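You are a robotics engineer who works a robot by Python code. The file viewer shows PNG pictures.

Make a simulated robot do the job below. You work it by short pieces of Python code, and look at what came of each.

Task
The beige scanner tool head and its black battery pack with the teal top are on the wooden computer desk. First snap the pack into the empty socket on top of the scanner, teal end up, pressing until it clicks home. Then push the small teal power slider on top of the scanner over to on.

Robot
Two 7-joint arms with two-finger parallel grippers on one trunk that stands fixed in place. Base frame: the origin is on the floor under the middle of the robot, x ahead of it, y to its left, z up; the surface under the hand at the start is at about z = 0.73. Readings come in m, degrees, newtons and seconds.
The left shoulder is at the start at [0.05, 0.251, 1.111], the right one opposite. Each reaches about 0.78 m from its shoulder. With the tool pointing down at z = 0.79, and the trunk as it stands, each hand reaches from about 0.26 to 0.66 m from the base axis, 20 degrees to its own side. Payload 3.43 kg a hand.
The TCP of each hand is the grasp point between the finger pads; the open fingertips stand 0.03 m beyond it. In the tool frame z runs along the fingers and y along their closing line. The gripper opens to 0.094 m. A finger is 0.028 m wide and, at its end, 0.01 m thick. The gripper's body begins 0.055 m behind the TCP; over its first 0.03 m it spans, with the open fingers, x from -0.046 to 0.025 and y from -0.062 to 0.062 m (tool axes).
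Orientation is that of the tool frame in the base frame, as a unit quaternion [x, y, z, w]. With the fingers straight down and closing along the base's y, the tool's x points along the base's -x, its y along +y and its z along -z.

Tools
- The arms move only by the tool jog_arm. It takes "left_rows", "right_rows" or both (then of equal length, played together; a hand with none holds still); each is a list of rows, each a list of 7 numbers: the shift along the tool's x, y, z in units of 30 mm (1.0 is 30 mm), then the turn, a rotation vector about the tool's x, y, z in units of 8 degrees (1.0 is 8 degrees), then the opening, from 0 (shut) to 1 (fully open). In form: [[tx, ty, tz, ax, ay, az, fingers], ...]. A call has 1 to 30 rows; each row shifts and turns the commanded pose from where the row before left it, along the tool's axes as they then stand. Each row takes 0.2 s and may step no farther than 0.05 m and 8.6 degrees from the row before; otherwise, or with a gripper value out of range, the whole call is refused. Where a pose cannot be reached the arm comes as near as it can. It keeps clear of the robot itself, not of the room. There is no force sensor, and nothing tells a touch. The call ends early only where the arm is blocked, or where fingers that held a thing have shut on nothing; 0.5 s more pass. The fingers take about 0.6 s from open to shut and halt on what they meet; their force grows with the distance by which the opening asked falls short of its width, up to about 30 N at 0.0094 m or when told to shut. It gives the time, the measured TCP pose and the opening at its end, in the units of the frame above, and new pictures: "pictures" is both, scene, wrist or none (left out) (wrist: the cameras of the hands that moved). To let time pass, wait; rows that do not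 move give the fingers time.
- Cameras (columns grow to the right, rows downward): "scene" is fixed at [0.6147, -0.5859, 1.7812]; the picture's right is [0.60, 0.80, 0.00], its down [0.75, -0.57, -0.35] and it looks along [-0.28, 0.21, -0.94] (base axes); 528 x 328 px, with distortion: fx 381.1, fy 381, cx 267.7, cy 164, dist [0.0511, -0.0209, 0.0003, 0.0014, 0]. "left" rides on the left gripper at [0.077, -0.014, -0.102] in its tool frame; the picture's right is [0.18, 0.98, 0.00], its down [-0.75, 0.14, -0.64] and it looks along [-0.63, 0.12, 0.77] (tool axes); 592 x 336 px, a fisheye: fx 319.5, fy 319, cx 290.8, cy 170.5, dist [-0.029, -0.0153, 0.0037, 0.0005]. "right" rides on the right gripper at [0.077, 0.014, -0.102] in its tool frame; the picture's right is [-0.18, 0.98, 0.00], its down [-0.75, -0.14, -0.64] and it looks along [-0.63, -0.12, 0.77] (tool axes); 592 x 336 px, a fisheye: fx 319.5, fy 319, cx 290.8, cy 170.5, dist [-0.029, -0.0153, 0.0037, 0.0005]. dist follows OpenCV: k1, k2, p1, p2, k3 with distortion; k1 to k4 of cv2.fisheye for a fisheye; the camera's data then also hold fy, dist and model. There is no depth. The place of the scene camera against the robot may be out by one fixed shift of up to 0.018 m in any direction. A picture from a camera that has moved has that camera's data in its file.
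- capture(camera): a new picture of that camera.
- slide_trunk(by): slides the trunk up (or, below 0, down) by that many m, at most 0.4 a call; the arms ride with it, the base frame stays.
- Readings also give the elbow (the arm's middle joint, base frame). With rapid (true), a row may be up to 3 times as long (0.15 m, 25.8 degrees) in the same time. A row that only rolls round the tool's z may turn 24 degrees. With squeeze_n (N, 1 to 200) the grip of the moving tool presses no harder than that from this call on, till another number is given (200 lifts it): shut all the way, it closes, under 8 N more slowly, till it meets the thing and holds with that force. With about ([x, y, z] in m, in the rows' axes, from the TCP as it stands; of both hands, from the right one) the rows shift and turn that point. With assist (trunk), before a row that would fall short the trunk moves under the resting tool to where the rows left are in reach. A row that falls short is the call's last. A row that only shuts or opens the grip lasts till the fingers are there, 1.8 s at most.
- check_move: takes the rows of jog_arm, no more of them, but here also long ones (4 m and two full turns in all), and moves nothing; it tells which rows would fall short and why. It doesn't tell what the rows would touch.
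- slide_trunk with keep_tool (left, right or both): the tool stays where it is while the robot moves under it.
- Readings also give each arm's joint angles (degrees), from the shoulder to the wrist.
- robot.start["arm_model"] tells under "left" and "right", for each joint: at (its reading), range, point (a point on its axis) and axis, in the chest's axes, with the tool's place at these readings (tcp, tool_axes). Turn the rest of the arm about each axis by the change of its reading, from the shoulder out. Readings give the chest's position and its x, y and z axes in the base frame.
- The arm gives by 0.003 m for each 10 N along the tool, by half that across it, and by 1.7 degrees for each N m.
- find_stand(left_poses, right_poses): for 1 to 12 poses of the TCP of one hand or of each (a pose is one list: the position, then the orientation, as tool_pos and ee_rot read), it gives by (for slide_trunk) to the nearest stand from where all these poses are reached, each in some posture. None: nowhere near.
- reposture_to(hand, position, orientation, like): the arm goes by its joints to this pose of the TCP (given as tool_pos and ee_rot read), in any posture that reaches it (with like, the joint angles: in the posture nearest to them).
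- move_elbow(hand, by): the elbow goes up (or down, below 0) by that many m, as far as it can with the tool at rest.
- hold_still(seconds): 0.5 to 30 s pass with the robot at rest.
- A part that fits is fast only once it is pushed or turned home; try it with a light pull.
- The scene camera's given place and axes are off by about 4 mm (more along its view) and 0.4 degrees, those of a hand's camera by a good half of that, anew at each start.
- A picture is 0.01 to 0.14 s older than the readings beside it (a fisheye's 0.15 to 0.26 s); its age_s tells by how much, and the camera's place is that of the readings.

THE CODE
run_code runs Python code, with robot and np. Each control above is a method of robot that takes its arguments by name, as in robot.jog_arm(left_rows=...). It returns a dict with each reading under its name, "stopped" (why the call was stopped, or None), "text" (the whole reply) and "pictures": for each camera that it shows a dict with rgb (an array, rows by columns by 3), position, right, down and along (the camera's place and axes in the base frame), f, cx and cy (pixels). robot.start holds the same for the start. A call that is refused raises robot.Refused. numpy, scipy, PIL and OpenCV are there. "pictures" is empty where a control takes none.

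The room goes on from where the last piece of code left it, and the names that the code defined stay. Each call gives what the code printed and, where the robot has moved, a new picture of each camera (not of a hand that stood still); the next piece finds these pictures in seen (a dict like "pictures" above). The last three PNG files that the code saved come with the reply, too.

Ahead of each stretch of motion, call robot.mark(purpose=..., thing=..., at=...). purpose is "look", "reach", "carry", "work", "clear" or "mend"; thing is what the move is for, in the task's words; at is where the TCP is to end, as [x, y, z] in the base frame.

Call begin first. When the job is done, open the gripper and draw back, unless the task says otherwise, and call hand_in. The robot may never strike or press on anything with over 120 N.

Request:
begin()

```text
The code runs in /workdir/runs/start0.
t: 0.0
left_tool_pos: [0.4026, -0.0261, 1.1561]
left_ee_rot: [-0.001, 1.0, -0.001, 0.0]
left_grip_width: 0.0942
left_joint angles: [118.2, 0.2, -81.7, 68.7, -65.8, 106.9, -105.7]
left_elbow: [0.3087, 0.2328, 1.2532]
right_tool_pos: [0.3639, -0.393, 1.1875]
right_ee_rot: [0.0, 1.0, 0.001, 0.0]
right_grip_width: 0.0941
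right_joint angles: [-12.6, 125.8, 36.4, 92.2, -52.8, 105.8, -156.8]
right_elbow: [0.1049, -0.4861, 1.2856]
trunk travel left (down, up): [-0.326, 0.105]
chest position: [-0.0007, 0.0005, 1.1118]
chest axes: [[1.0, 0.0, 0.0], [0.0, 1.0, 0.0], [0.0, 0.0, 1.0]]
at 0 s; pictures: scene, right, left
```

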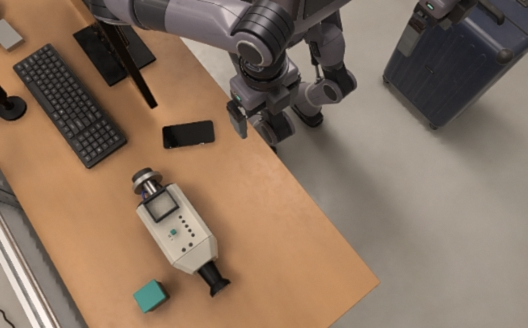

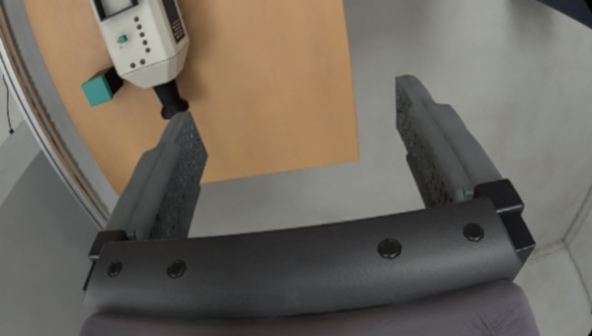

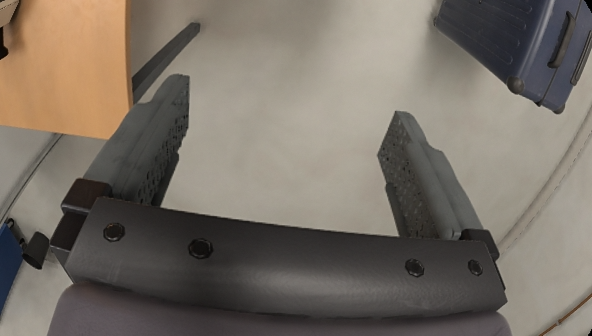

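```python
import cv2, json
from PIL import Image
S=robot.start
print(S.keys())
for k,v in S['pictures'].items():
    print(k,{a:(b if a!='rgb' else b.shape) for a,b in v.items()})
print(S['arm_model'])
def save(img,name,box=None,s=3):
    if box: img=img[box[1]:box[3],box[0]:box[2]]
    Image.fromarray(cv2.resize(img,None,fx=s,fy=s,interpolation=cv2.INTER_CUBIC)).save(name)
save(S['pictures']['scene']['rgb'],'a.png',s=3)
save(S['pictures']['scene']['rgb'],'b.png',(110,150,250,328),s=7)
save(S['pictures']['right']['rgb'],'c.png',(60,0,230,140),s=7)
```

```text
dict_keys(['stopped', 'text', 't', 'left_tool_pos', 'left_ee_rot', 'left_grip_width', 'left_joint angles', 'left_elbow', 'right_tool_pos', 'right_ee_rot', 'right_grip_width', 'right_joint angles', 'right_elbow', 'trunk travel left (down, up)', 'chest position', 'chest axes', 'pictures', 'arm_model'])
scene {'position': array([ 0.6147, -0.5859,  1.7812]), 'right': array([0.6034, 0.7974, 0.    ]), 'down': array([ 0.7483, -0.5662, -0.3457]), 'along': array([-0.2756,  0.2086, -0.9384]), 'f': 381.1, 'cx': 267.7, 'cy': 164.0, 'fy': 381.0, 'dist': array([ 0.0511, -0.0209,  0.0003,  0.0014,  0.    ]), 'model': 'radial', 'age_s': 0.033, 'rgb': (328, 528, 3)}
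right {'position': array([ 0.2863, -0.3785,  1.2884]), 'right': array([1.852e-01, 9.827e-01, 5.000e-04]), 'down': array([ 0.754 , -0.1424,  0.6413]), 'along': array([ 0.6303, -0.1183, -0.7673]), 'f': 319.5, 'cx': 290.8, 'cy': 170.5, 'fy': 319.0, 'dist': array([-0.029 , -0.0153,  0.0037,  0.0005]), 'model': 'fisheye', 'age_s': 0.232, 'rgb': (336, 592, 3)}
left {'position': array([ 0.3261, -0.0407,  1.2588]), 'right': array([-0.1855,  0.9827, -0.0017]), 'down': array([0.7532, 0.1432, 0.642 ]), 'along': array([ 0.6311,  0.1179, -0.7666]), 'f': 319.5, 'cx': 290.8, 'cy': 170.5, 'fy': 319.0, 'dist': array([-0.029 , -0.0153,  0.0037,  0.0005]), 'model': 'fisheye', 'age_s': 0.202, 'rgb': (336, 592, 3)}
{'left': {'at': [118.15, 0.22, -81.72, 68.68, -65.76, 106.91, -105.69], 'range': [[-66.0, 170.0], [-23.0, 147.0], [-147.0, 147.0], [2.0, 144.0], [-164.0, 164.0], [-115.0, 115.0], [-172.0, 172.0]], 'point': [[0.05, 0.1867, 0.0], [0.05, 0.2511, 0.0], [0.1287, 0.2515, 0.0421], [0.3111, 0.2325, 0.143], [0.352, 0.1549, 0.1777], [0.403, -0.0254, 0.2348], [0.403, -0.0254, 0.1798]], 'axis': [[0.0, -1.0, 0.0], [-0.4718, 0.0, 0.8817], [-0.8817, -0.0038, -0.4718], [0.4674, -0.144, -0.8722], [-0.2603, 0.9205, -0.2914], [0.9623, 0.2721, 0.0001], [-0.0003, 0.0006, 1.0]], 'slides': [False, False, False, False, False, False, False], 'tcp': [0.403, -0.0255, 0.0448], 'tool_axes': [[-1.0, -0.0017, -0.0003], [-0.0017, 1.0, -0.0006], [0.0003, -0.0006, -1.0]]}, 'right': {'at': [-12.57, 125.81, 36.41, 92.21, -52.75, 105.79, -156.82], 'range': [[-66.0, 170.0], [-23.0, 147.0], [-147.0, 147.0], [2.0, 144.0], [-164.0, 164.0], [-115.0, 115.0], [-172.0, 172.0]], 'point': [[0.05, -0.1867, 0.0], [0.05, -0.2511, 0.0], [0.0614, -0.3235, 0.051], [0.1057, -0.4855, 0.1758], [0.1905, -0.4666, 0.2126], [0.3638, -0.3926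, 0.2659], [0.3638, -0.3925, 0.2109]], 'axis': [[0.0, -1.0, 0.0], [-0.976, 0.0, 0.2177], [0.1274, -0.811, 0.5711], [-0.4372, 0.4709, 0.7662], [0.8847, 0.3782, 0.2724], [-0.3932, 0.9195, 0.0005], [0.0, 0.0005, -1.0]], 'slides': [False, False, False, False, False, False, False], 'tcp': [0.3637, -0.3925, 0.0759], 'tool_axes': [[-1.0, 0.0004, 0.0], [0.0004, 1.0, 0.0005], [0.0, 0.0005, -1.0]]}}
at 0 s; pictures: a.png, b.png, c.png
```

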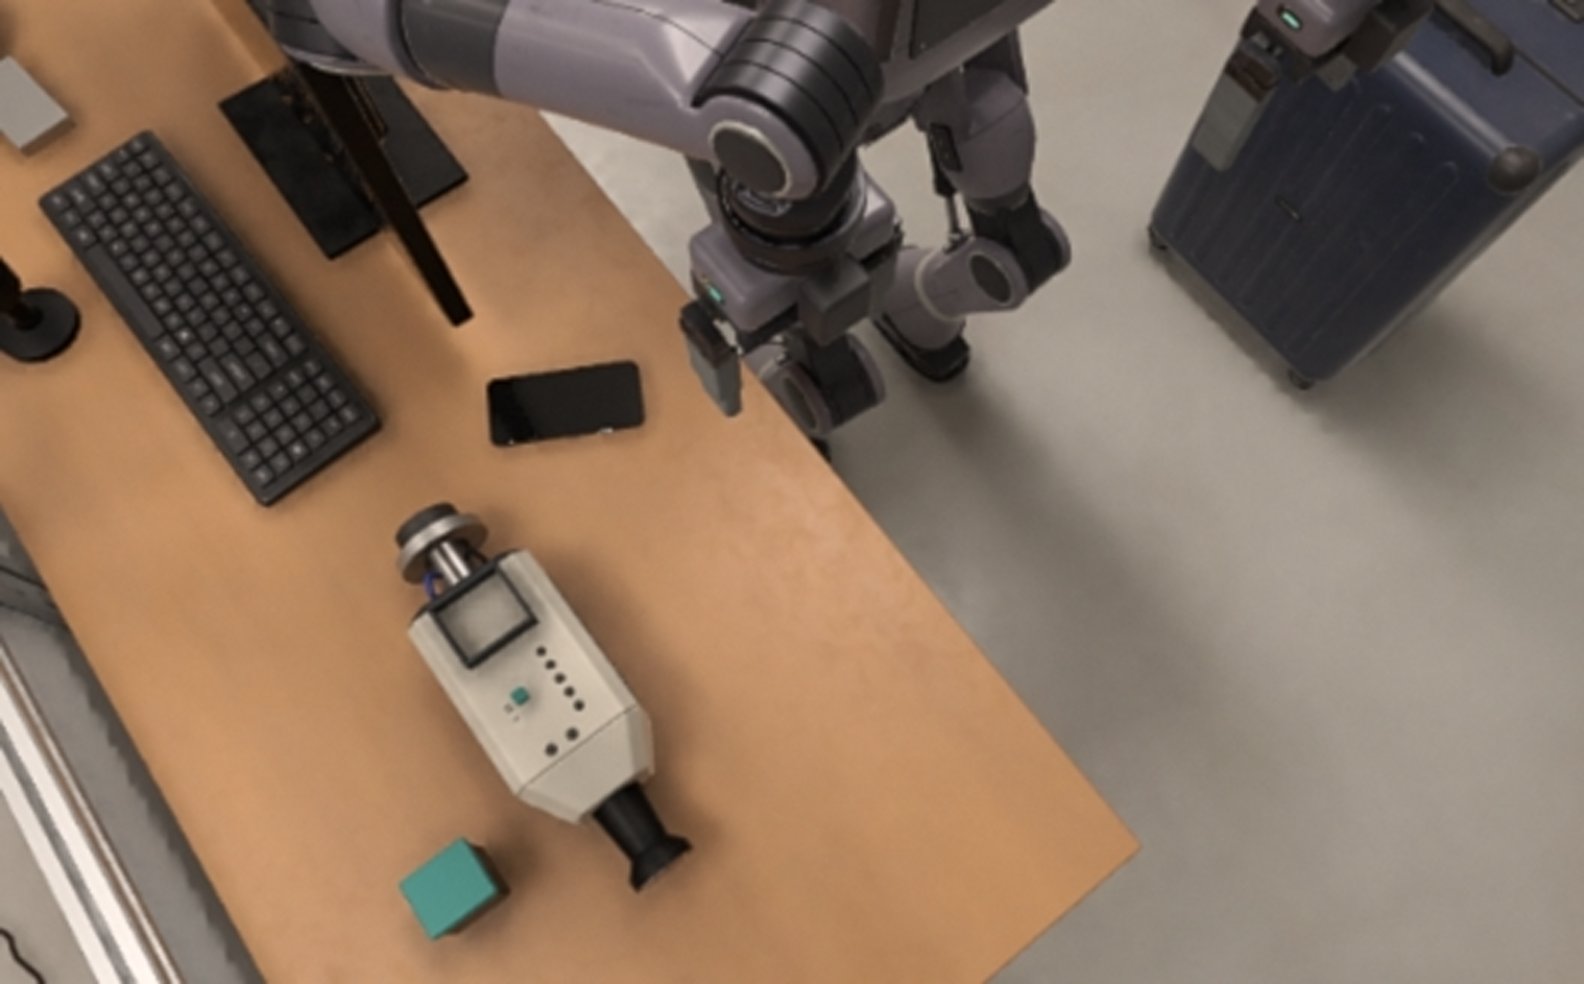

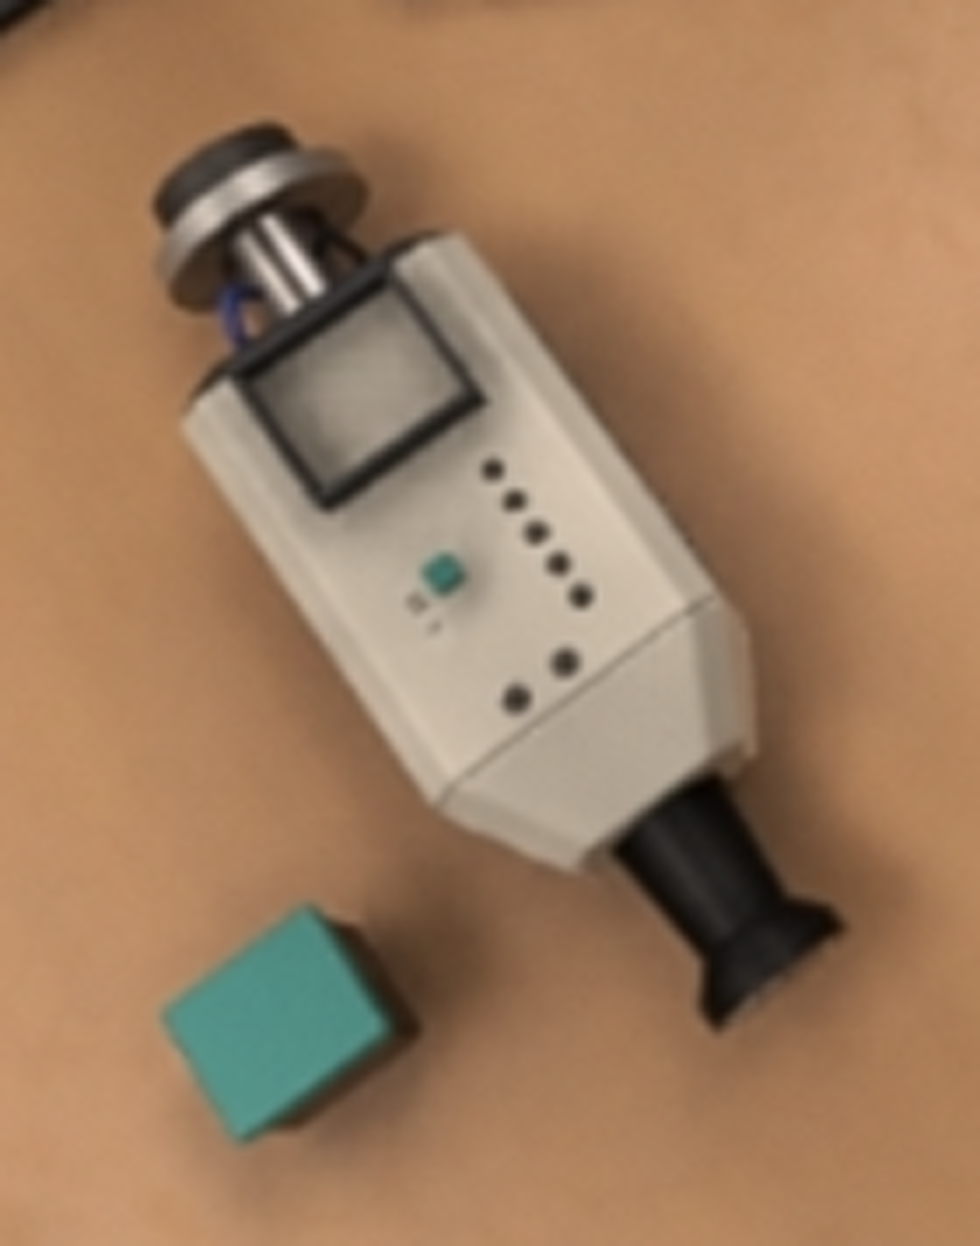

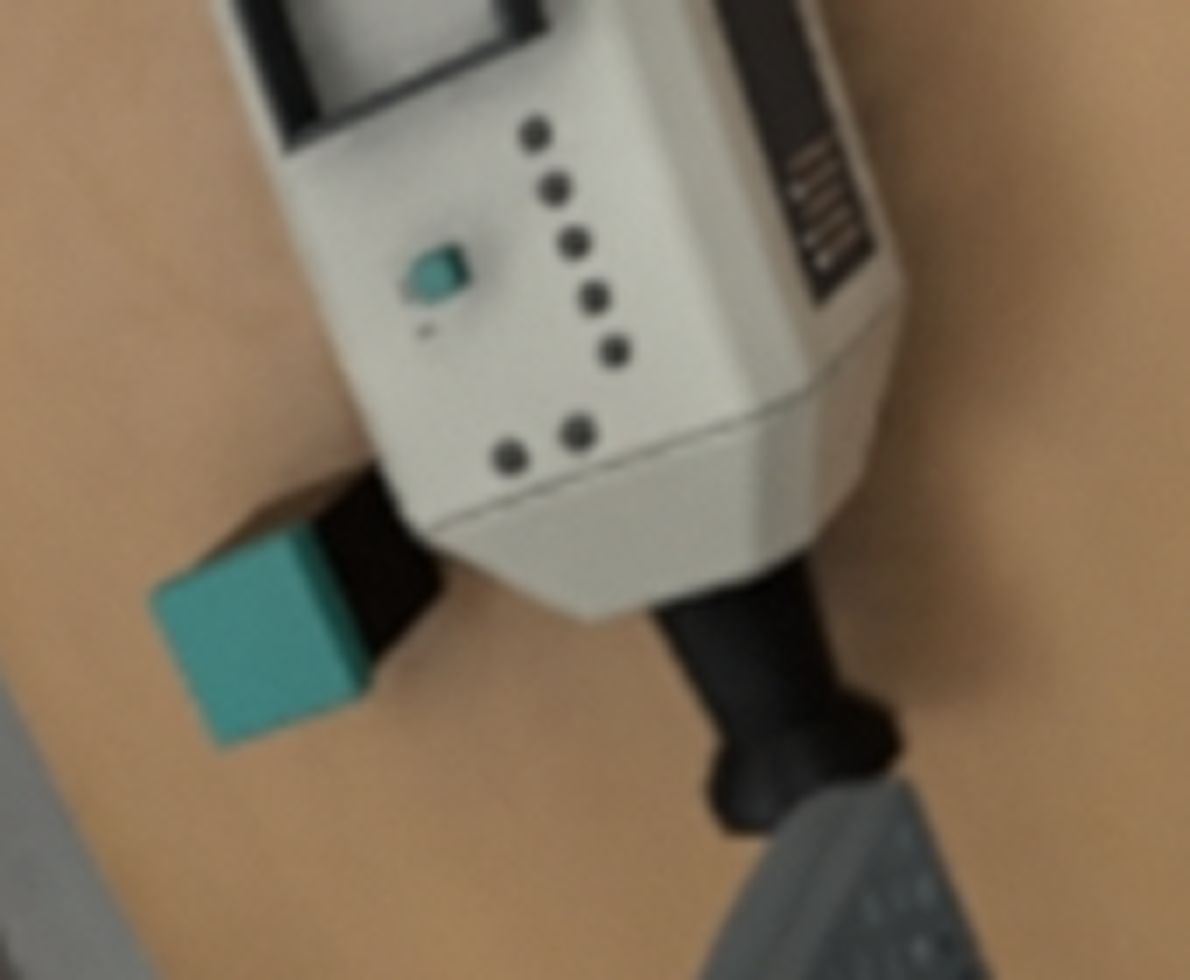

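```python
from scipy.spatial.transform import Rotation as R
def K(p): return np.array([[p['f'],0,p['cx']],[0,p['fy'],p['cy']],[0,0,1.]])
def ray(p,uv):
    uv=np.array(uv,float).reshape(1,1,2)
    if p['model']=='fisheye': n=cv2.fisheye.undistortPoints(uv,K(p),np.array(p['dist'],float)).ravel()
    else: n=cv2.undistortPoints(uv,K(p),np.array(p['dist'],float)).ravel()
    d=n[0]*p['right']+n[1]*p['down']+p['along']
    return np.array(p['position'],float),d/np.linalg.norm(d)
def proj(p,X):
    X=np.atleast_2d(X).astype(float)-p['position']
    c=np.stack([X@p['right'],X@p['down'],X@p['along']],1)
    if p['model']=='fisheye': u,_=cv2.fisheye.projectPoints(c.reshape(-1,1,3),np.zeros(3),np.zeros(3),K(p),np.array(p['dist'],float))
    else: u,_=cv2.projectPoints(c.reshape(-1,1,3),np.zeros(3),np.zeros(3),K(p),np.array(p['dist'],float))
    return u.reshape(-1,2)
def onz(p,uv,z):
    o,d=ray(p,uv); return o+d*(z-o[2])/d[2]
def tri(obs):
    A=np.zeros((3,3));b=np.zeros(3);rs=[ray(p,uv) for p,uv in obs]
    for o,d in rs:
        M=np.eye(3)-np.outer(d,d);A+=M;b+=M@o
    X=np.linalg.solve(A,b)
    return X,[float(np.linalg.norm(np.cross(X-o,d))) for o,d in rs]
def un(pt,box,s): return (box[0]+(pt[0]+.5)/s-.5, box[1]+(pt[1]+.5)/s-.5)
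np.set_printoptions(precision=4,suppress=True)
sc=S['pictures']['scene'];r0=S['pictures']['right']
pairs={'packA':((308,904),(298,527)),'packB':((388,1026),(358,693)),'packC':((240,1141),(222,746)),'packD':((162,1015),(150,600)),
'slider':((441,572),(432,277)),'d1':((492,469),(535,133)),'d5':((581,596),(614,351)),'b1':((565,663),(578,432)),'b2':((516,699),(510,456)),'I':((433,627),(427,330)),
'sockC':((326,512),(285,155)),'sockB':((487,400),(535,30))}
for k,(a,b) in pairs.items():
    print(k,*tri([(sc,un(a,(110,150),7)),(r0,un(b,(60,0),7))]))
print(tri([(sc,un((1141,847),(0,0),3)),(r0,(359,160))]))
for a in [(326,512),(487,400),(385,258),(230,372)]:
    print(onz(sc,un(a,(110,150),7),0.85))
```

```text
packA [ 0.3973 -0.7719  0.7811] [0.005925945469496347, 0.005925945469496312]
packB [ 0.4495 -0.7701  0.7881] [0.004605813643648911, 0.004605813643648711]
packC [ 0.451  -0.8295  0.7859] [0.005651181683273502, 0.005651181683273548]
packD [ 0.3994 -0.8305  0.7861] [0.0057267511107330455, 0.005726751110733094]
slider [ 0.3394 -0.6677  0.8314] [0.005129613927512115, 0.00512961392751215]
d1 [ 0.3166 -0.6337  0.8232] [0.005346030995259156, 0.005346030995259118]
d5 [ 0.3743 -0.633   0.8236] [0.005113615728023995, 0.005113615728024102]
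b1 [ 0.3906 -0.6503  0.8231] [0.005259267263213862, 0.005259267263213797]
b2 [ 0.3907 -0.6709  0.8226] [0.00528733645500295, 0.005287336455002934]
I [ 0.3522 -0.6806  0.8223] [0.005857606790379909, 0.00585760679037988]
sockC [ 0.2969 -0.6896  0.837 ] [0.0032109891559345305, 0.003210989155934546]
sockB [ 0.294  -0.6222  0.8272] [0.00387969432314064, 0.003879694323140665]
(array([ 0.7472, -0.3109,  0.7232]), [0.004010728448424161, 0.0040107284484241345])
[ 0.2984 -0.6899  0.85  ]
[ 0.2984 -0.6236  0.85  ]
[ 0.2315 -0.6246  0.85  ]
[ 0.2345 -0.6908  0.85  ]
at 0 s; pictures: none, as the robot has not moved
```

```python
def avg(cam,n=6):
    ps=[robot.capture(camera=cam)['pictures'][cam] for _ in range(n)]
    p=dict(ps[-1]);p['rgb']=np.mean([q['rgb'].astype(float) for q in ps],0).round().astype(np.uint8);return p
def pose(r,h='right'): return np.array(r[h+'_tool_pos'],float),R.from_quat(r[h+'_ee_rot'])
def overlay(p,pts,name,box=None,s=4,lines=()):
    img=p['rgb']; box=box or (0,0,img.shape[1],img.shape[0])
    im=cv2.resize(img[box[1]:box[3],box[0]:box[2]],None,fx=s,fy=s,interpolation=cv2.INTER_CUBIC).copy()
    f=lambda X:((proj(p,X)-box[:2]+.5)*s-.5).round().astype(int)
    if len(pts):
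        for u in f(pts): cv2.circle(im,tuple(int(v) for v in u),3,(255,0,0),-1)
    for L in lines:
        cv2.polylines(im,[f(L).reshape(-1,1,2).astype(np.int32)],True,(255,255,0),1,cv2.LINE_AA)
    Image.fromarray(im).save(name)
pts=[]
for h in ('left','right'):
    P,Q=pose(S,h)
    for sy in(-1,1):
        for x in(-.014,.014):
            for y in (.047,.057): pts.append(P+Q.apply([x,sy*y,.03]))
overlay(sc,pts,'a.png',(210,0,470,160),6)
overlay(r0,pts[8:],'b.png',None,2)
def tiltR(th,cam_out=True,yaw=0):
    t=np.radians(th); z=np.array([0,-np.sin(t),-np.cos(t)]); x=np.array([0,-np.cos(t),np.sin(t)])*(1 if cam_out else -1)
    return R.from_euler('z',yaw,degrees=True)*R.from_matrix(np.stack([x,np.cross(z,x),z],1))
for co in (True,False):
  for th in (0,15,25,30,35,40,45):
    r=robot.find_stand(right_poses=[[0.425,-0.80,0.78]+list(tiltR(th,co).as_quat())])
    print(co,th,r['text'])
```

```text
True 0 by: None
True 15 by: None
True 25 by: None
True 30 by: None
True 35 by: None
True 40 by: None
True 45 by: None
False 0 by: None
False 15 by: None
False 25 by: None
False 30 by: None
False 35 by: None
False 40 by: None
False 45 by: None
at 0 s; pictures: scene, a.png, b.png
```

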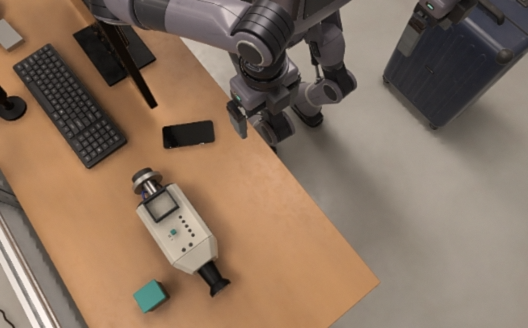

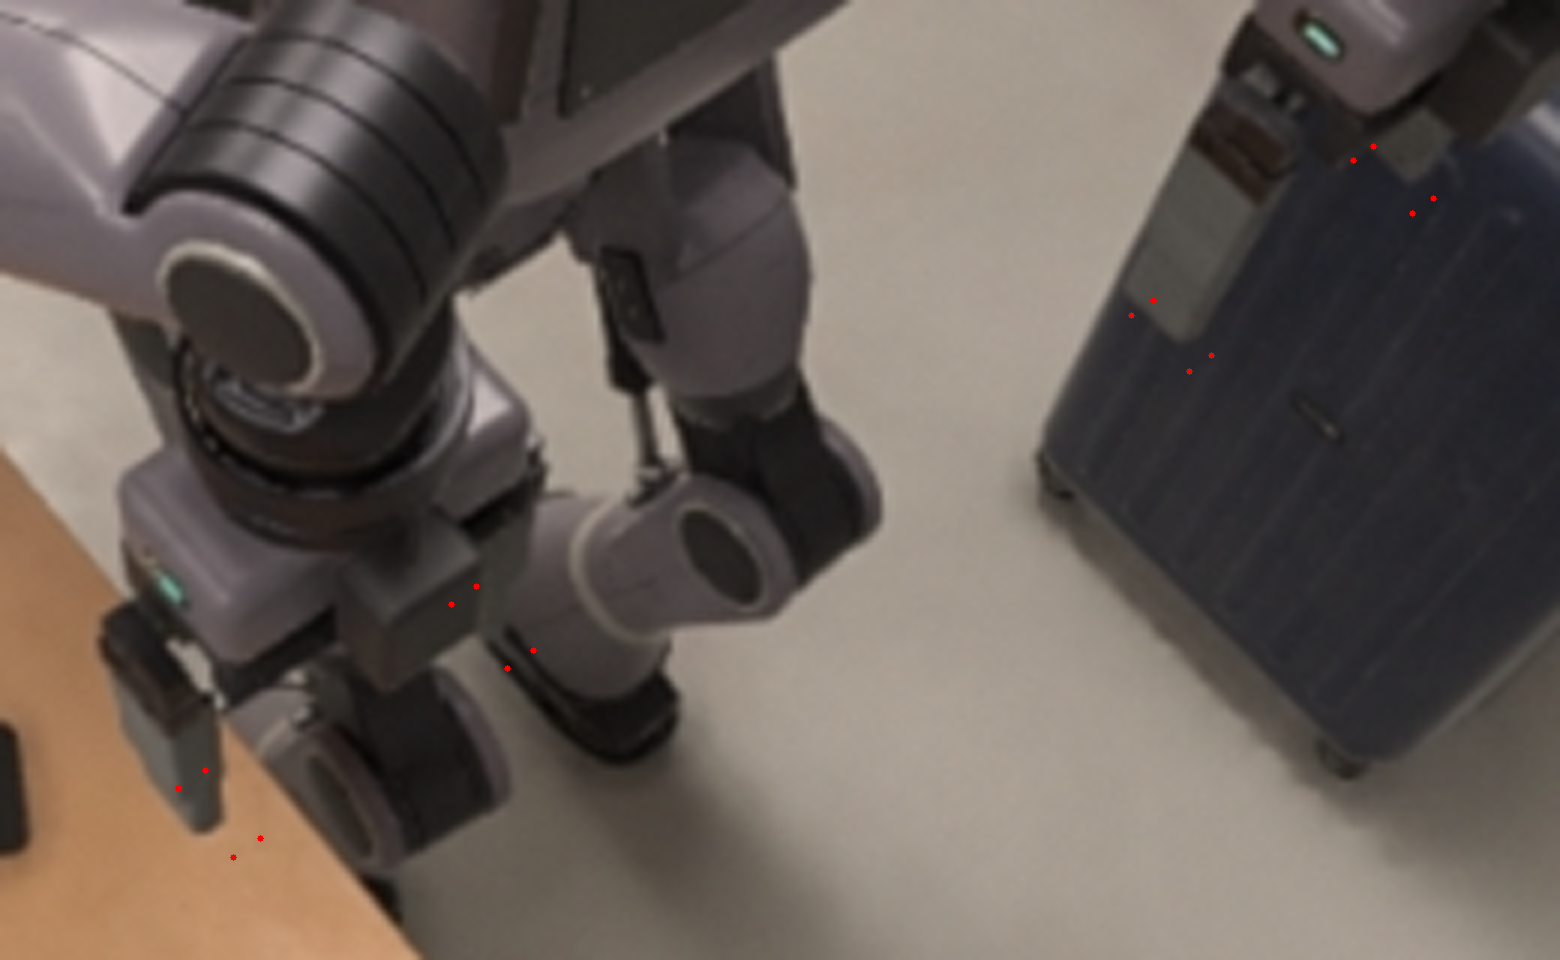

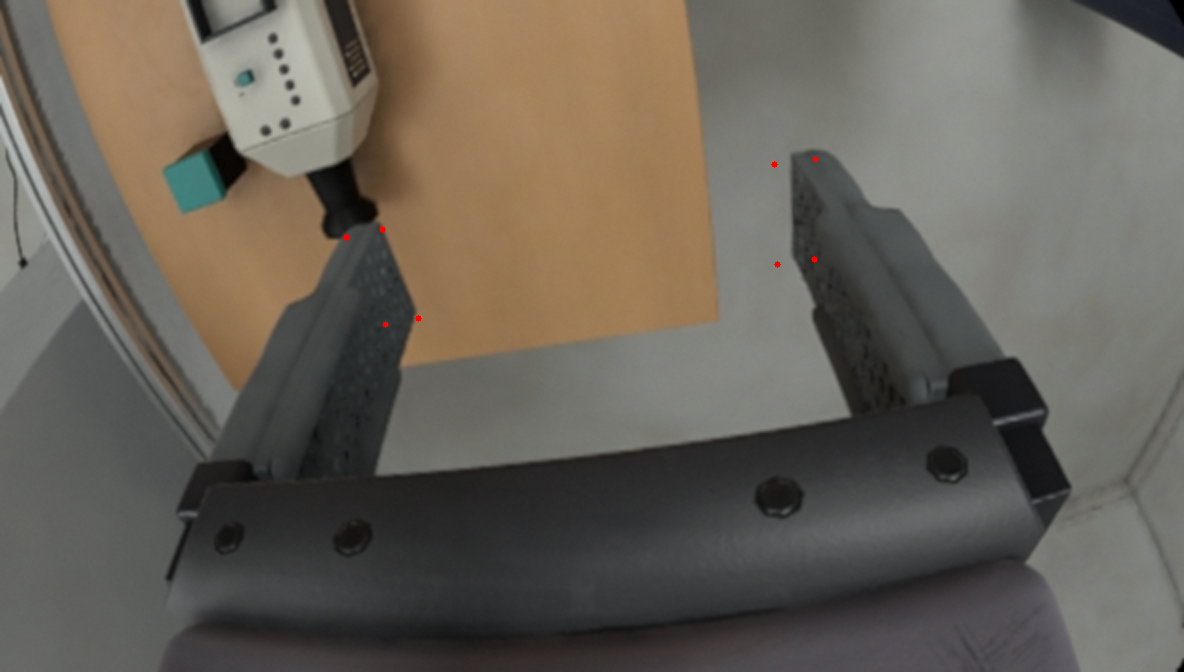

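```python
from scipy.optimize import least_squares
AM=S['arm_model']['right']
at=np.array(AM['at']);rng=np.array(AM['range']);pt=np.array(AM['point']);ax=np.array(AM['axis']);ax/=np.linalg.norm(ax,axis=1)[:,None]
def fk(q,full=False):
    Rm=np.eye(3);t=np.zeros(3);js=[]
    for i in range(7):
        js.append(Rm@pt[i]+t)
        Ri=R.from_rotvec(ax[i]*np.radians(q[i]-at[i])).as_matrix()
        t=Rm@(pt[i]-Ri@pt[i])+t;Rm=Rm@Ri
    P=Rm@np.array(AM['tcp'])+t;M=Rm@np.array(AM['tool_axes']).T
    return (P,M,np.array(js)) if full else (P,M)
for e in (2,10,20,30,40,60,90):
    q=at.copy();q[3]=e;_,_,j=fk(q,True);print(e,np.linalg.norm(j[5]-j[1]))
print(robot.find_stand(right_poses=[[0.27,-0.657,0.9]+list(tiltR(0).as_quat())]))
for co in (True,False):
  for th in (50,55,60,70,80,90):
    r=robot.find_stand(right_poses=[[0.425,-0.80,0.78]+list(tiltR(th,co).as_quat())])
    print(co,th,r['text'])
for yaw in (15,34,60,90):
  for th in (20,30,40,50,60,75):
    r=robot.find_stand(right_poses=[[0.425,-0.80,0.78]+list(tiltR(th,True,yaw).as_quat())])
    print(yaw,th,r['text'])
```

```text
2 0.5862151458785313
10 0.5868708975222939
20 0.5836718831726545
30 0.5760319707904434
40 0.5640093532586673
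60 0.5272150267839274
90 0.44248428431716835
{'stopped': None, 'text': 'by: 0.0', 'by': 0.0, 'pictures': {}}
True 50 by: -0.2
True 55 by: -0.2
True 60 by: -0.2
True 70 by: -0.2
True 80 by: -0.3
True 90 by: -0.3
False 50 by: -0.2
False 55 by: -0.2
False 60 by: -0.2
False 70 by: -0.2
False 80 by: -0.3
False 90 by: -0.3
15 20 by: None
15 30 by: None
15 40 by: -0.2
15 50 by: -0.2
15 60 by: -0.2
15 75 by: -0.3
34 20 by: None
34 30 by: None
34 40 by: -0.2
34 50 by: -0.2
34 60 by: -0.2
34 75 by: -0.3
60 20 by: None
60 30 by: None
60 40 by: -0.2
60 50 by: -0.2
60 60 by: -0.2
60 75 by: -0.3
90 20 by: None
90 30 by: None
90 40 by: None
90 50 by: None
90 60 by: None
90 75 by: None
at 0 s; pictures: scene
```

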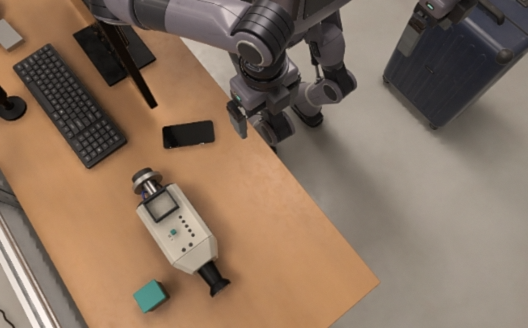

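```python
sc=avg('scene');r0=avg('right');l0=avg('left')
g=lambda im,ga=0.55:(255*(im/255.)**ga).astype(np.uint8)
save(g(sc['rgb']),'a.png',(50,0,200,125),8)
for z in (0.73,0.78,0.83,0.88): print('mon bottom',onz(sc,(154,107),z))
for uv in [(73,34),(111,86),(156,60)]: print('base',onz(sc,uv,0.74))
for z in (1.0,1.1,1.2): print('mon top',onz(sc,(99,20),z))
def rows_between(P0,Q0,P1,Q1,n):
    out=[];rv=(Q0.inv()*Q1).as_rotvec()
    for i in range(n):
        Q=Q0*R.from_rotvec(rv*i/n)
        out.append(list(Q.inv().apply((np.array(P1)-P0)/n)/.03)+list(np.degrees(rv/n)/8)+[1])
    return out
P0,Q0=pose(S)
for co in (False,True):
  for th in (30,35,40,45):
    r=robot.check_move(right_rows=rows_between(P0,Q0,[0.43,-0.80,0.96],tiltR(th,co),15))
    print(co,th,r)
```

```text
mon bottom [-0.0566 -0.5195  0.73  ]
mon bottom [-0.0247 -0.5227  0.78  ]
mon bottom [ 0.0072 -0.5259  0.83  ]
mon bottom [ 0.0392 -0.529   0.88  ]
base [-0.4386 -0.5896  0.74  ]
base [-0.1933 -0.588   0.74  ]
base [-0.192  -0.4259  0.74  ]
mon top [-0.1755 -0.5173  1.    ]
mon top [-0.0744 -0.5261  1.1   ]
mon top [ 0.0268 -0.5348  1.2   ]
False 30 {'stopped': None, 'text': 'right hand would fall short: row 15 (row 15: joint 1 at its end (1 is at the shoulder); short by 0.019 m and 4.0 degrees; no clear posture reaches the last pose from here; it does with the tool turned by [-21.0, -18.0, 11.0] degrees about the base axes; with assist the robot looks for a place from which the rows are in reach)', 'right hand would fall short': 'row 15 (row 15: joint 1 at its end (1 is at the shoulder); short by 0.019 m and 4.0 degrees; no clear posture reaches the last pose from here; it does with the tool turned by [-21.0, -18.0, 11.0] degrees about the base axes; with assist the robot looks for a place from which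 the rows are in reach)', 'pictures': {}}
False 35 {'stopped': None, 'text': 'right hand would fall short: row 15 (row 15: joint 1 at its end (1 is at the shoulder); short by 0.008 m and 2.0 degrees; another posture of the arm reaches the last pose; with assist the robot looks for a place from which the rows are in reach)', 'right hand would fall short': 'row 15 (row 15: joint 1 at its end (1 is at the shoulder); short by 0.008 m and 2.0 degrees; another posture of the arm reaches the last pose; with assist the robot looks for a place from which the rows are in reach)', 'pictures': {}}
False 40 {'stopped': None, 'text': 'every row is in reach', 'every row is in reach': '', 'pictures': {}}
False 45 {'stopped': None, 'text': 'every row is in reach', 'every row is in reach': '', 'pictures': {}}
True 30 {'stopped': None, 'text': 'right hand would fall short: row 3, 4, 5, 6, 7, 8, 9, 10, 11, 12, 13, 14, 15 (row 3: joint 6, 7 at its end (1 is at the shoulder); short by 0.03 m and 6.0 degrees; no clear posture reaches the last pose from here; it does with the tool turned by [-21.0, -18.0, 11.0] degrees about the base axes; with assist the robot looks for a place from which the rows are in reach)', 'right hand would fall short': 'row 3, 4, 5, 6, 7, 8, 9, 10, 11, 12, 13, 14, 15 (row 3: joint 6, 7 at its end (1 is at the shoulder); short by 0.03 m and 6.0 degrees; no clear posture reaches the last pose from here; it does with the tool turned by [-21.0, -18.0, 11.0] degrees about the base axes; with assist the robot looks for a place from which the rows are in reach)', 'pictures': {}}
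True 35 {'stopped': None, 'text': 'right hand would fall short: row 3, 4, 5, 6, 7, 8, 9, 10, 11, 12, 13, 14, 15 (row 3: joint 6, 7 at its end (1 is at the shoulder); short by 0.03 m and 6.0 degrees; another posture of the arm reaches the last pose; with assist the robot looks for a place from which the rows are in reach)', 'right hand would fall short': 'row 3, 4, 5, 6, 7, 8, 9, 10, 11, 12, 13, 14, 15 (row 3: joint 6, 7 at its end (1 is at the shoulder); short by 0.03 m and 6.0 degrees; another posture of the arm reaches the last pose; with assist the robot looks for a place from which the rows are in reach)', 'pictures': {}}
True 40 {'stopped': None, 'text': 'right hand would fall short: row 3, 4, 5, 6, 7, 8, 9, 10, 11, 12, 13, 14, 15 (row 3: joint 6, 7 at its end (1 is at the shoulder); short by 0.03 m and 6.0 degrees; another posture of the arm reaches the last pose; with assist the robot looks for a place from which the rows are in reach)', 'right hand would fall short': 'row 3, 4, 5, 6, 7, 8, 9, 10, 11, 12, 13, 14, 15 (row 3: joint 6, 7 at its end (1 is at the shoulder); short by 0.03 m and 6.0 degrees; another posture of the arm reaches the last pose; with assist the robot looks for a place from which the rows are in reach)', 'pictures': {}}
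True 45 {'stopped': None, 'text': 'right hand would fall short: row 3, 4, 5, 6, 7, 8, 9, 10, 11, 12, 13, 14, 15 (row 3: joint 6, 7 at its end (1 is at the shoulder); short by 0.03 m and 6.0 degrees; another posture of the arm reaches the last pose; with assist the robot looks for a place from which the rows are in reach)', 'right hand would fall short': 'row 3, 4, 5, 6, 7, 8, 9, 10, 11, 12, 13, 14, 15 (row 3: joint 6, 7 at its end (1 is at the shoulder); short by 0.03 m and 6.0 degrees; another posture of the arm reaches the last pose; with assist the robot looks for a place from which the rows are in reach)', 'pictures': {}}
at 0 s; pictures: scene, a.png
```

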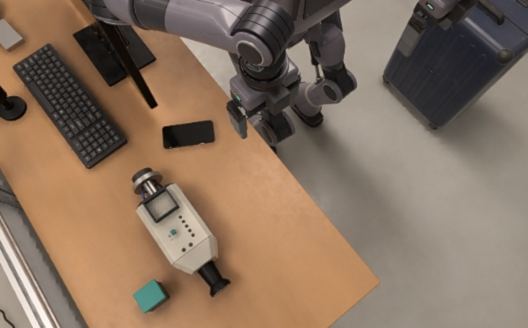

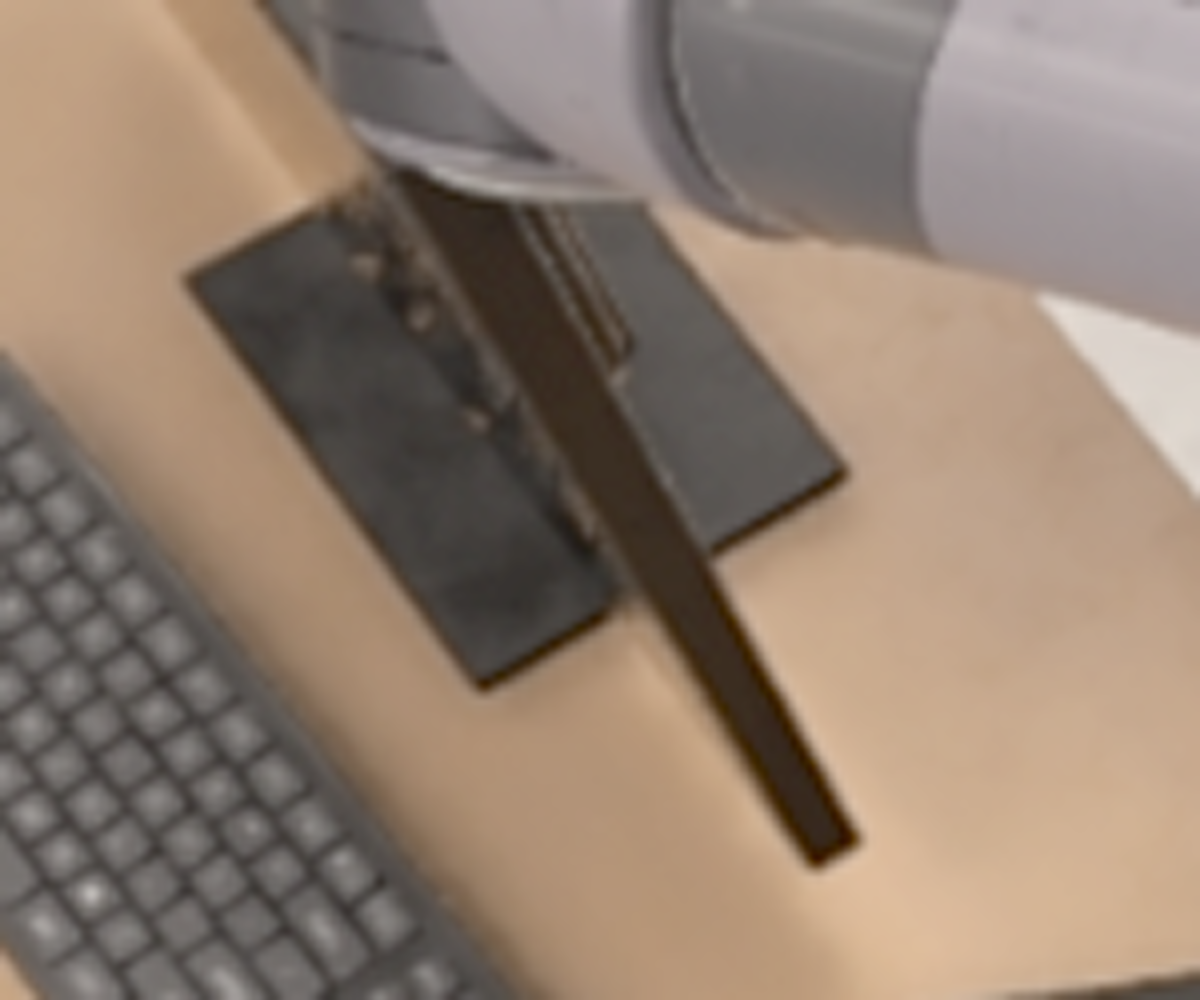

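```python
def ik(P,Q,q0,chest,elb=None,w=0.02):
    M=Q.as_matrix()
    def f(q):
        p,m,j=fk(q,True)
        r=[(p+chest-P),0.2*R.from_matrix(M.T@m).as_rotvec(),1e-6*(q-q0)]
        if elb is not None: r.append(w*(j[3]+chest-elb))
        return np.concatenate(r)
    s=least_squares(f,np.clip(q0,rng[:,0]+1.1,rng[:,1]-1.1),bounds=(rng[:,0]+1,rng[:,1]-1),xtol=1e-12,ftol=1e-12,gtol=1e-14)
    return s.x,np.linalg.norm(s.fun[:6]),fk(s.x,True)[2][3]+chest
ch=np.array(S['chest position'])
qg=np.array([-40,135,0,90,0,30,40.])
for e in ([0.25,-0.45,1.3],[0.15,-0.5,1.3]):
    print(ik(np.array([0.32,-0.64,0.98]),tiltR(40),qg,ch,e))
q1=ik(np.array([0.32,-0.64,0.98]),tiltR(40),qg,ch,[0.21,-0.46,1.3])[0]
print(q1)
for s in np.linspace(0,1,6):
    p,m,j=fk(at+(q1-at)*s,True);print(p+ch,j[3]+ch)
for dz in (-0.15,-0.2,-0.25,-0.3):
  for th in (38,40,42):
    print(dz,th,ik(np.array([0.43,-0.805,0.785]),tiltR(th),q1,ch+[0,0,dz]))
print(ik(np.array([0.275,-0.66,0.88]),tiltR(40),q1,ch,[0.2,-0.45,1.3]))
print(ik(np.array([0.33,-0.668,0.86]),tiltR(0),q1,ch,[0.2,-0.45,1.3]))
print(ik(np.array([0.33,-0.668,0.86]),tiltR(15),q1,ch,[0.2,-0.45,1.3]))
```

```text
(array([-18.8298, 146.    , -33.3034, 107.002 , -88.2166,  40.4495,
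       115.9246]), np.float64(6.330134041268e-05), array([ 0.1427, -0.4261,  1.3341]))
(array([-10.6996, 135.5742, -29.0333, 107.0113, -96.648 ,  52.9718,
       115.1933]), np.float64(2.6228056593632735e-05), array([ 0.1047, -0.4658,  1.3107]))
[-18.8228 146.     -33.3066 107.0062 -88.2193  40.4478 115.9241]
[ 0.363  -0.392   1.1877] [ 0.105  -0.485   1.2876]
[ 0.3941 -0.4281  1.1252] [ 0.1142 -0.4742  1.2982]
[ 0.4036 -0.4781  1.0692] [ 0.1226 -0.463   1.3079]
[ 0.3927 -0.5347  1.0251] [ 0.1301 -0.4514  1.317 ]
[ 0.3639 -0.5907  0.9953] [ 0.1368 -0.4392  1.3257]
[ 0.32 -0.64  0.98] [ 0.1427 -0.4261  1.3341]
-0.15 38 (array([-65.    , 126.9943,   0.0254,  37.6381, -58.8552,  46.4305,
        67.9268]), np.float64(0.010592772729434263), array([ 0.22  , -0.4883,  1.0194]))
-0.15 40 (array([-65.    , 127.2123,   0.0249,  38.6981, -62.148 ,  45.6476,
        70.9816]), np.float64(0.008877039405799092), array([ 0.2208, -0.4876,  1.0197]))
-0.15 42 (array([-65.    , 127.4175,   0.024 ,  39.8022, -65.6221,  44.959 ,
        74.2292]), np.float64(0.007365275241185959), array([ 0.2216, -0.4869,  1.0201]))
-0.2 38 (array([-65.    , 128.9784,   0.0355,  28.4197, -52.3209,  54.4282,
        59.3262]), np.float64(0.002079898258963282), array([ 0.2274, -0.4819,  0.9728]))
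-0.2 40 (array([-64.7009, 128.6815,   1.8751,  29.826 , -57.4211,  53.739 ,
        62.3209]), np.float64(2.4213908632233594e-07), array([ 0.2264, -0.4825,  0.9734]))
-0.2 42 (array([-62.6463, 129.023 ,  -0.4207,  33.4846, -60.4348,  51.5922,
        66.2139]), np.float64(1.9887624081758096e-07), array([ 0.2248, -0.4819,  0.9801]))
-0.25 38 (array([-65.    , 130.6495,   0.1143,  19.0016, -47.8609,  62.031 ,
        52.016 ]), np.float64(0.00010466088425627815), array([ 0.2335, -0.4764,  0.9256]))
-0.25 40 (array([-60.7483, 129.8754,   1.614 ,  25.5492, -56.4569,  59.4525,
        57.1404]), np.float64(3.030230771346511e-07), array([ 0.2259, -0.4786,  0.9378]))
-0.25 42 (array([-57.8853, 130.0849,  -0.8658,  30.2754, -59.661 ,  56.9495,
        61.1275]), np.float64(2.278866288173353e-07), array([ 0.222 , -0.4785,  0.9466]))
-0.3 38 (array([-65.    , 132.1386,   0.3494,   9.855 , -45.2334,  68.6204,
        45.8943]), np.float64(0.004264317441223383), array([ 0.2388, -0.4712,  0.8781]))
-0.3 40 (array([-65.    , 132.3974,   0.2796,  10.6059, -46.9211,  67.545 ,
        47.2139]), np.float64(0.0008826570171933361), array([ 0.2397, -0.4703,  0.8785]))
-0.3 42 (array([-58.4836, 131.7969,   0.9953,  20.3855, -56.269 ,  63.822 ,
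        53.1859]), np.float64(4.307648273824156e-07), array([ 0.229 , -0.4722,  0.8986]))
(array([ -35.9484,  142.0655,  -38.8645,  108.3599, -115.6431,   27.0007,
        148.4691]), np.float64(2.7281010174565516e-06), array([ 0.1952, -0.4434,  1.2864]))
(array([-49.7057, 133.7482, -35.4575,  68.5013,   4.7768,  48.2067,
        31.1756]), np.float64(4.429336998473814e-05), array([ 0.2104, -0.4736,  1.2271]))
(array([-44.0919, 137.3613, -34.5909,  82.1248, -19.421 ,  29.1243,
        53.3782]), np.float64(2.2703401712653138e-05), array([ 0.2081, -0.4605,  1.2521]))
at 0 s; pictures: none, as the robot has not moved
```

```python
def ik(P,Q,q0,chest,elb=None,w=0.02):
    M=Q.as_matrix();q0=np.array(q0,float)
    def f(x):
        q=np.degrees(x);p,m,j=fk(q,True)
        r=[(p+chest-P),0.2*R.from_matrix(M.T@m).as_rotvec(),1e-4*(x-np.radians(q0))]
        if elb is not None: r.append(w*(j[3]+chest-elb))
        return np.concatenate(r)
    s=least_squares(f,np.radians(np.clip(q0,rng[:,0]+1.1,rng[:,1]-1.1)),bounds=(np.radians(rng[:,0]+1),np.radians(rng[:,1]-1)),xtol=1e-10,ftol=1e-10,gtol=1e-14,max_nfev=150)
    q=np.degrees(s.x)
    return q.round(1),round(float(np.linalg.norm(s.fun[:6])),4),fk(q,True)[2][3]+chest
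qf=q1.copy();qf[4]+=180;qf[5]*=-1;qf[6]-=180
qf=ik(np.array([0.32,-0.64,0.98]),tiltR(40),qf,ch,[0.13,-0.45,1.32])[0];print(qf)
prev=None;tot=0
for s in np.linspace(0,1,11):
    p,m,j=fk(at+(qf-at)*s,True);print(p+ch,m[:,2],m[:,0])
    if prev is not None: tot+=np.degrees(R.from_matrix(prev.T@m).magnitude())
    prev=m
print(tot)
print(ik(np.array([0.43,-0.805,0.785]),tiltR(40),qf,ch+[0,0,-.24]))
for e in ([0.2,-0.45,1.3],[0.12,-0.48,1.3]):
  print(ik(np.array([0.275,-0.66,0.88]),tiltR(40),qf,ch,e))
  for th in (40,25,15): print(ik(np.array([0.33,-0.668,0.86]),tiltR(th),qf,ch,e))
```

```text
[-14.8 140.9 -31.1 107.   87.4 -46.6 -64.1]
[ 0.363  -0.392   1.1877] [ 0.      0.0005 -1.    ] [-1.      0.0004  0.    ]
[ 0.3866 -0.3444  1.1649] [ 0.0458  0.2709 -0.9615] [-0.9832  0.1825  0.0046]
[ 0.4129 -0.3059  1.1552] [ 0.1286  0.5081 -0.8516] [-0.902   0.4167  0.1124]
[ 0.4465 -0.2862  1.1537] [ 0.2731  0.6601 -0.6998] [-0.7145  0.6262  0.3119]
[ 0.486  -0.2927  1.1519] [ 0.4718  0.6862 -0.5536] [-0.4118  0.7268  0.5498]
[ 0.5232 -0.3284  1.1415] [ 0.6815  0.5691 -0.4601] [-0.0405  0.6571  0.7527]
[ 0.5452 -0.39    1.1178] [ 0.834   0.3242 -0.4465] [0.3028 0.4077 0.8615]
[ 0.539  -0.4674  1.082 ] [ 0.8603  0.0017 -0.5098] [0.5094 0.0329 0.8599]
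[ 0.497  -0.5456  1.0406] [ 0.7183 -0.3213 -0.6171] [ 0.5094 -0.3614  0.781 ]
[ 0.4202 -0.6078  1.0034] [ 0.4126 -0.5595 -0.7188] [ 0.3099 -0.6558  0.6884]
[ 0.3199 -0.6402  0.98  ] [ 0.0003 -0.6428 -0.7661] [-0.001  -0.7661  0.6428]
275.59514314951525
(array([ -61.2,  128.9,    4.4,   26.8,  120. ,  -58.8, -121.2]), 0.0, array([ 0.2237, -0.4812,  0.9448]))
(array([-35.9, 142.1, -38.9, 108.3,  64.3, -27. , -31.5]), 0.0, array([ 0.1951, -0.4435,  1.2864]))
(array([-44.3, 138.1, -26.9,  96.2,  77.4, -31.6, -44.7]), 0.0, array([ 0.2124, -0.4562,  1.2535]))
(array([-42.7, 138.3, -32.2,  89. , 126.5, -23. , -93.3]), 0.0, array([ 0.2077, -0.4564,  1.2585]))
(array([ -44. ,  137.3,  -34.6,   82.1,  160.4,  -29.2, -126.5]), 0.0, array([ 0.2078, -0.4607,  1.2521]))
(array([-23.1, 130. , -36.3, 108.3,  63.7, -41.1, -43.7]), 0.0, array([ 0.1356, -0.4862,  1.273 ]))
(array([-36.5, 126.2, -20.6,  96.2,  70.5, -44.5, -50.7]), 0.0, array([ 0.1654, -0.495 ,  1.2373]))
(array([-33.2, 126.6, -25.2,  89. , 102.6, -35.5, -81.6]), 0.0, array([ 0.1579, -0.4946,  1.2446]))
(array([ -34. ,  126. ,  -26.5,   82.1,  128.2,  -37.2, -106.3]), 0.0, array([ 0.1579, -0.4967,  1.2407]))
at 0 s; pictures: none, as the robot has not moved
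```

```python
V1=np.array([0.31,-0.66,0.98]);QG=tiltR(40)
ql=ik(V1,QG,q1,ch,[0.15,-0.45,1.32]);print(ql)
robot.mark(purpose="reach",thing="battery pack",at=[0.43,-0.805,0.785])
r=robot.reposture_to(hand='right',position=V1.tolist(),orientation=QG.as_quat().tolist(),like=ql[0].tolist())
print(r['text']);last=r
r1=avg('right');save(r1['rgb'],'a.png',None,3)
```

```text
(array([-17.1, 143.7, -36.1, 105.1, -89.1,  39.5, 113. ]), 0.0, array([ 0.1331, -0.4361,  1.3298]))
t: 5.6
left_tool_pos: [0.4026, -0.0261, 1.156]
left_ee_rot: [-0.001, 1.0, -0.001, 0.0]
left_grip_width: 0.0942
left_joint angles: [118.1, 0.2, -81.7, 68.7, -65.8, 106.9, -105.7]
left_elbow: [0.3087, 0.2328, 1.2532]
right_tool_pos: [0.31, -0.66, 0.9805]
right_ee_rot: [0.666, -0.664, 0.241, 0.241]
right_grip_width: 0.0941
right_joint angles: [-13.7, 140.4, -34.7, 105.3, -92.1, 44.0, 112.7]
right_elbow: [0.1212, -0.4502, 1.3247]
trunk travel left (down, up): [-0.326, 0.105]
chest position: [-0.0007, 0.0004, 1.1119]
chest axes: [[1.0, 0.0, 0.0], [0.0, 1.0, 0.0001], [0.0, -0.0001, 1.0]]
at 6 s; pictures: scene, right, a.png
```

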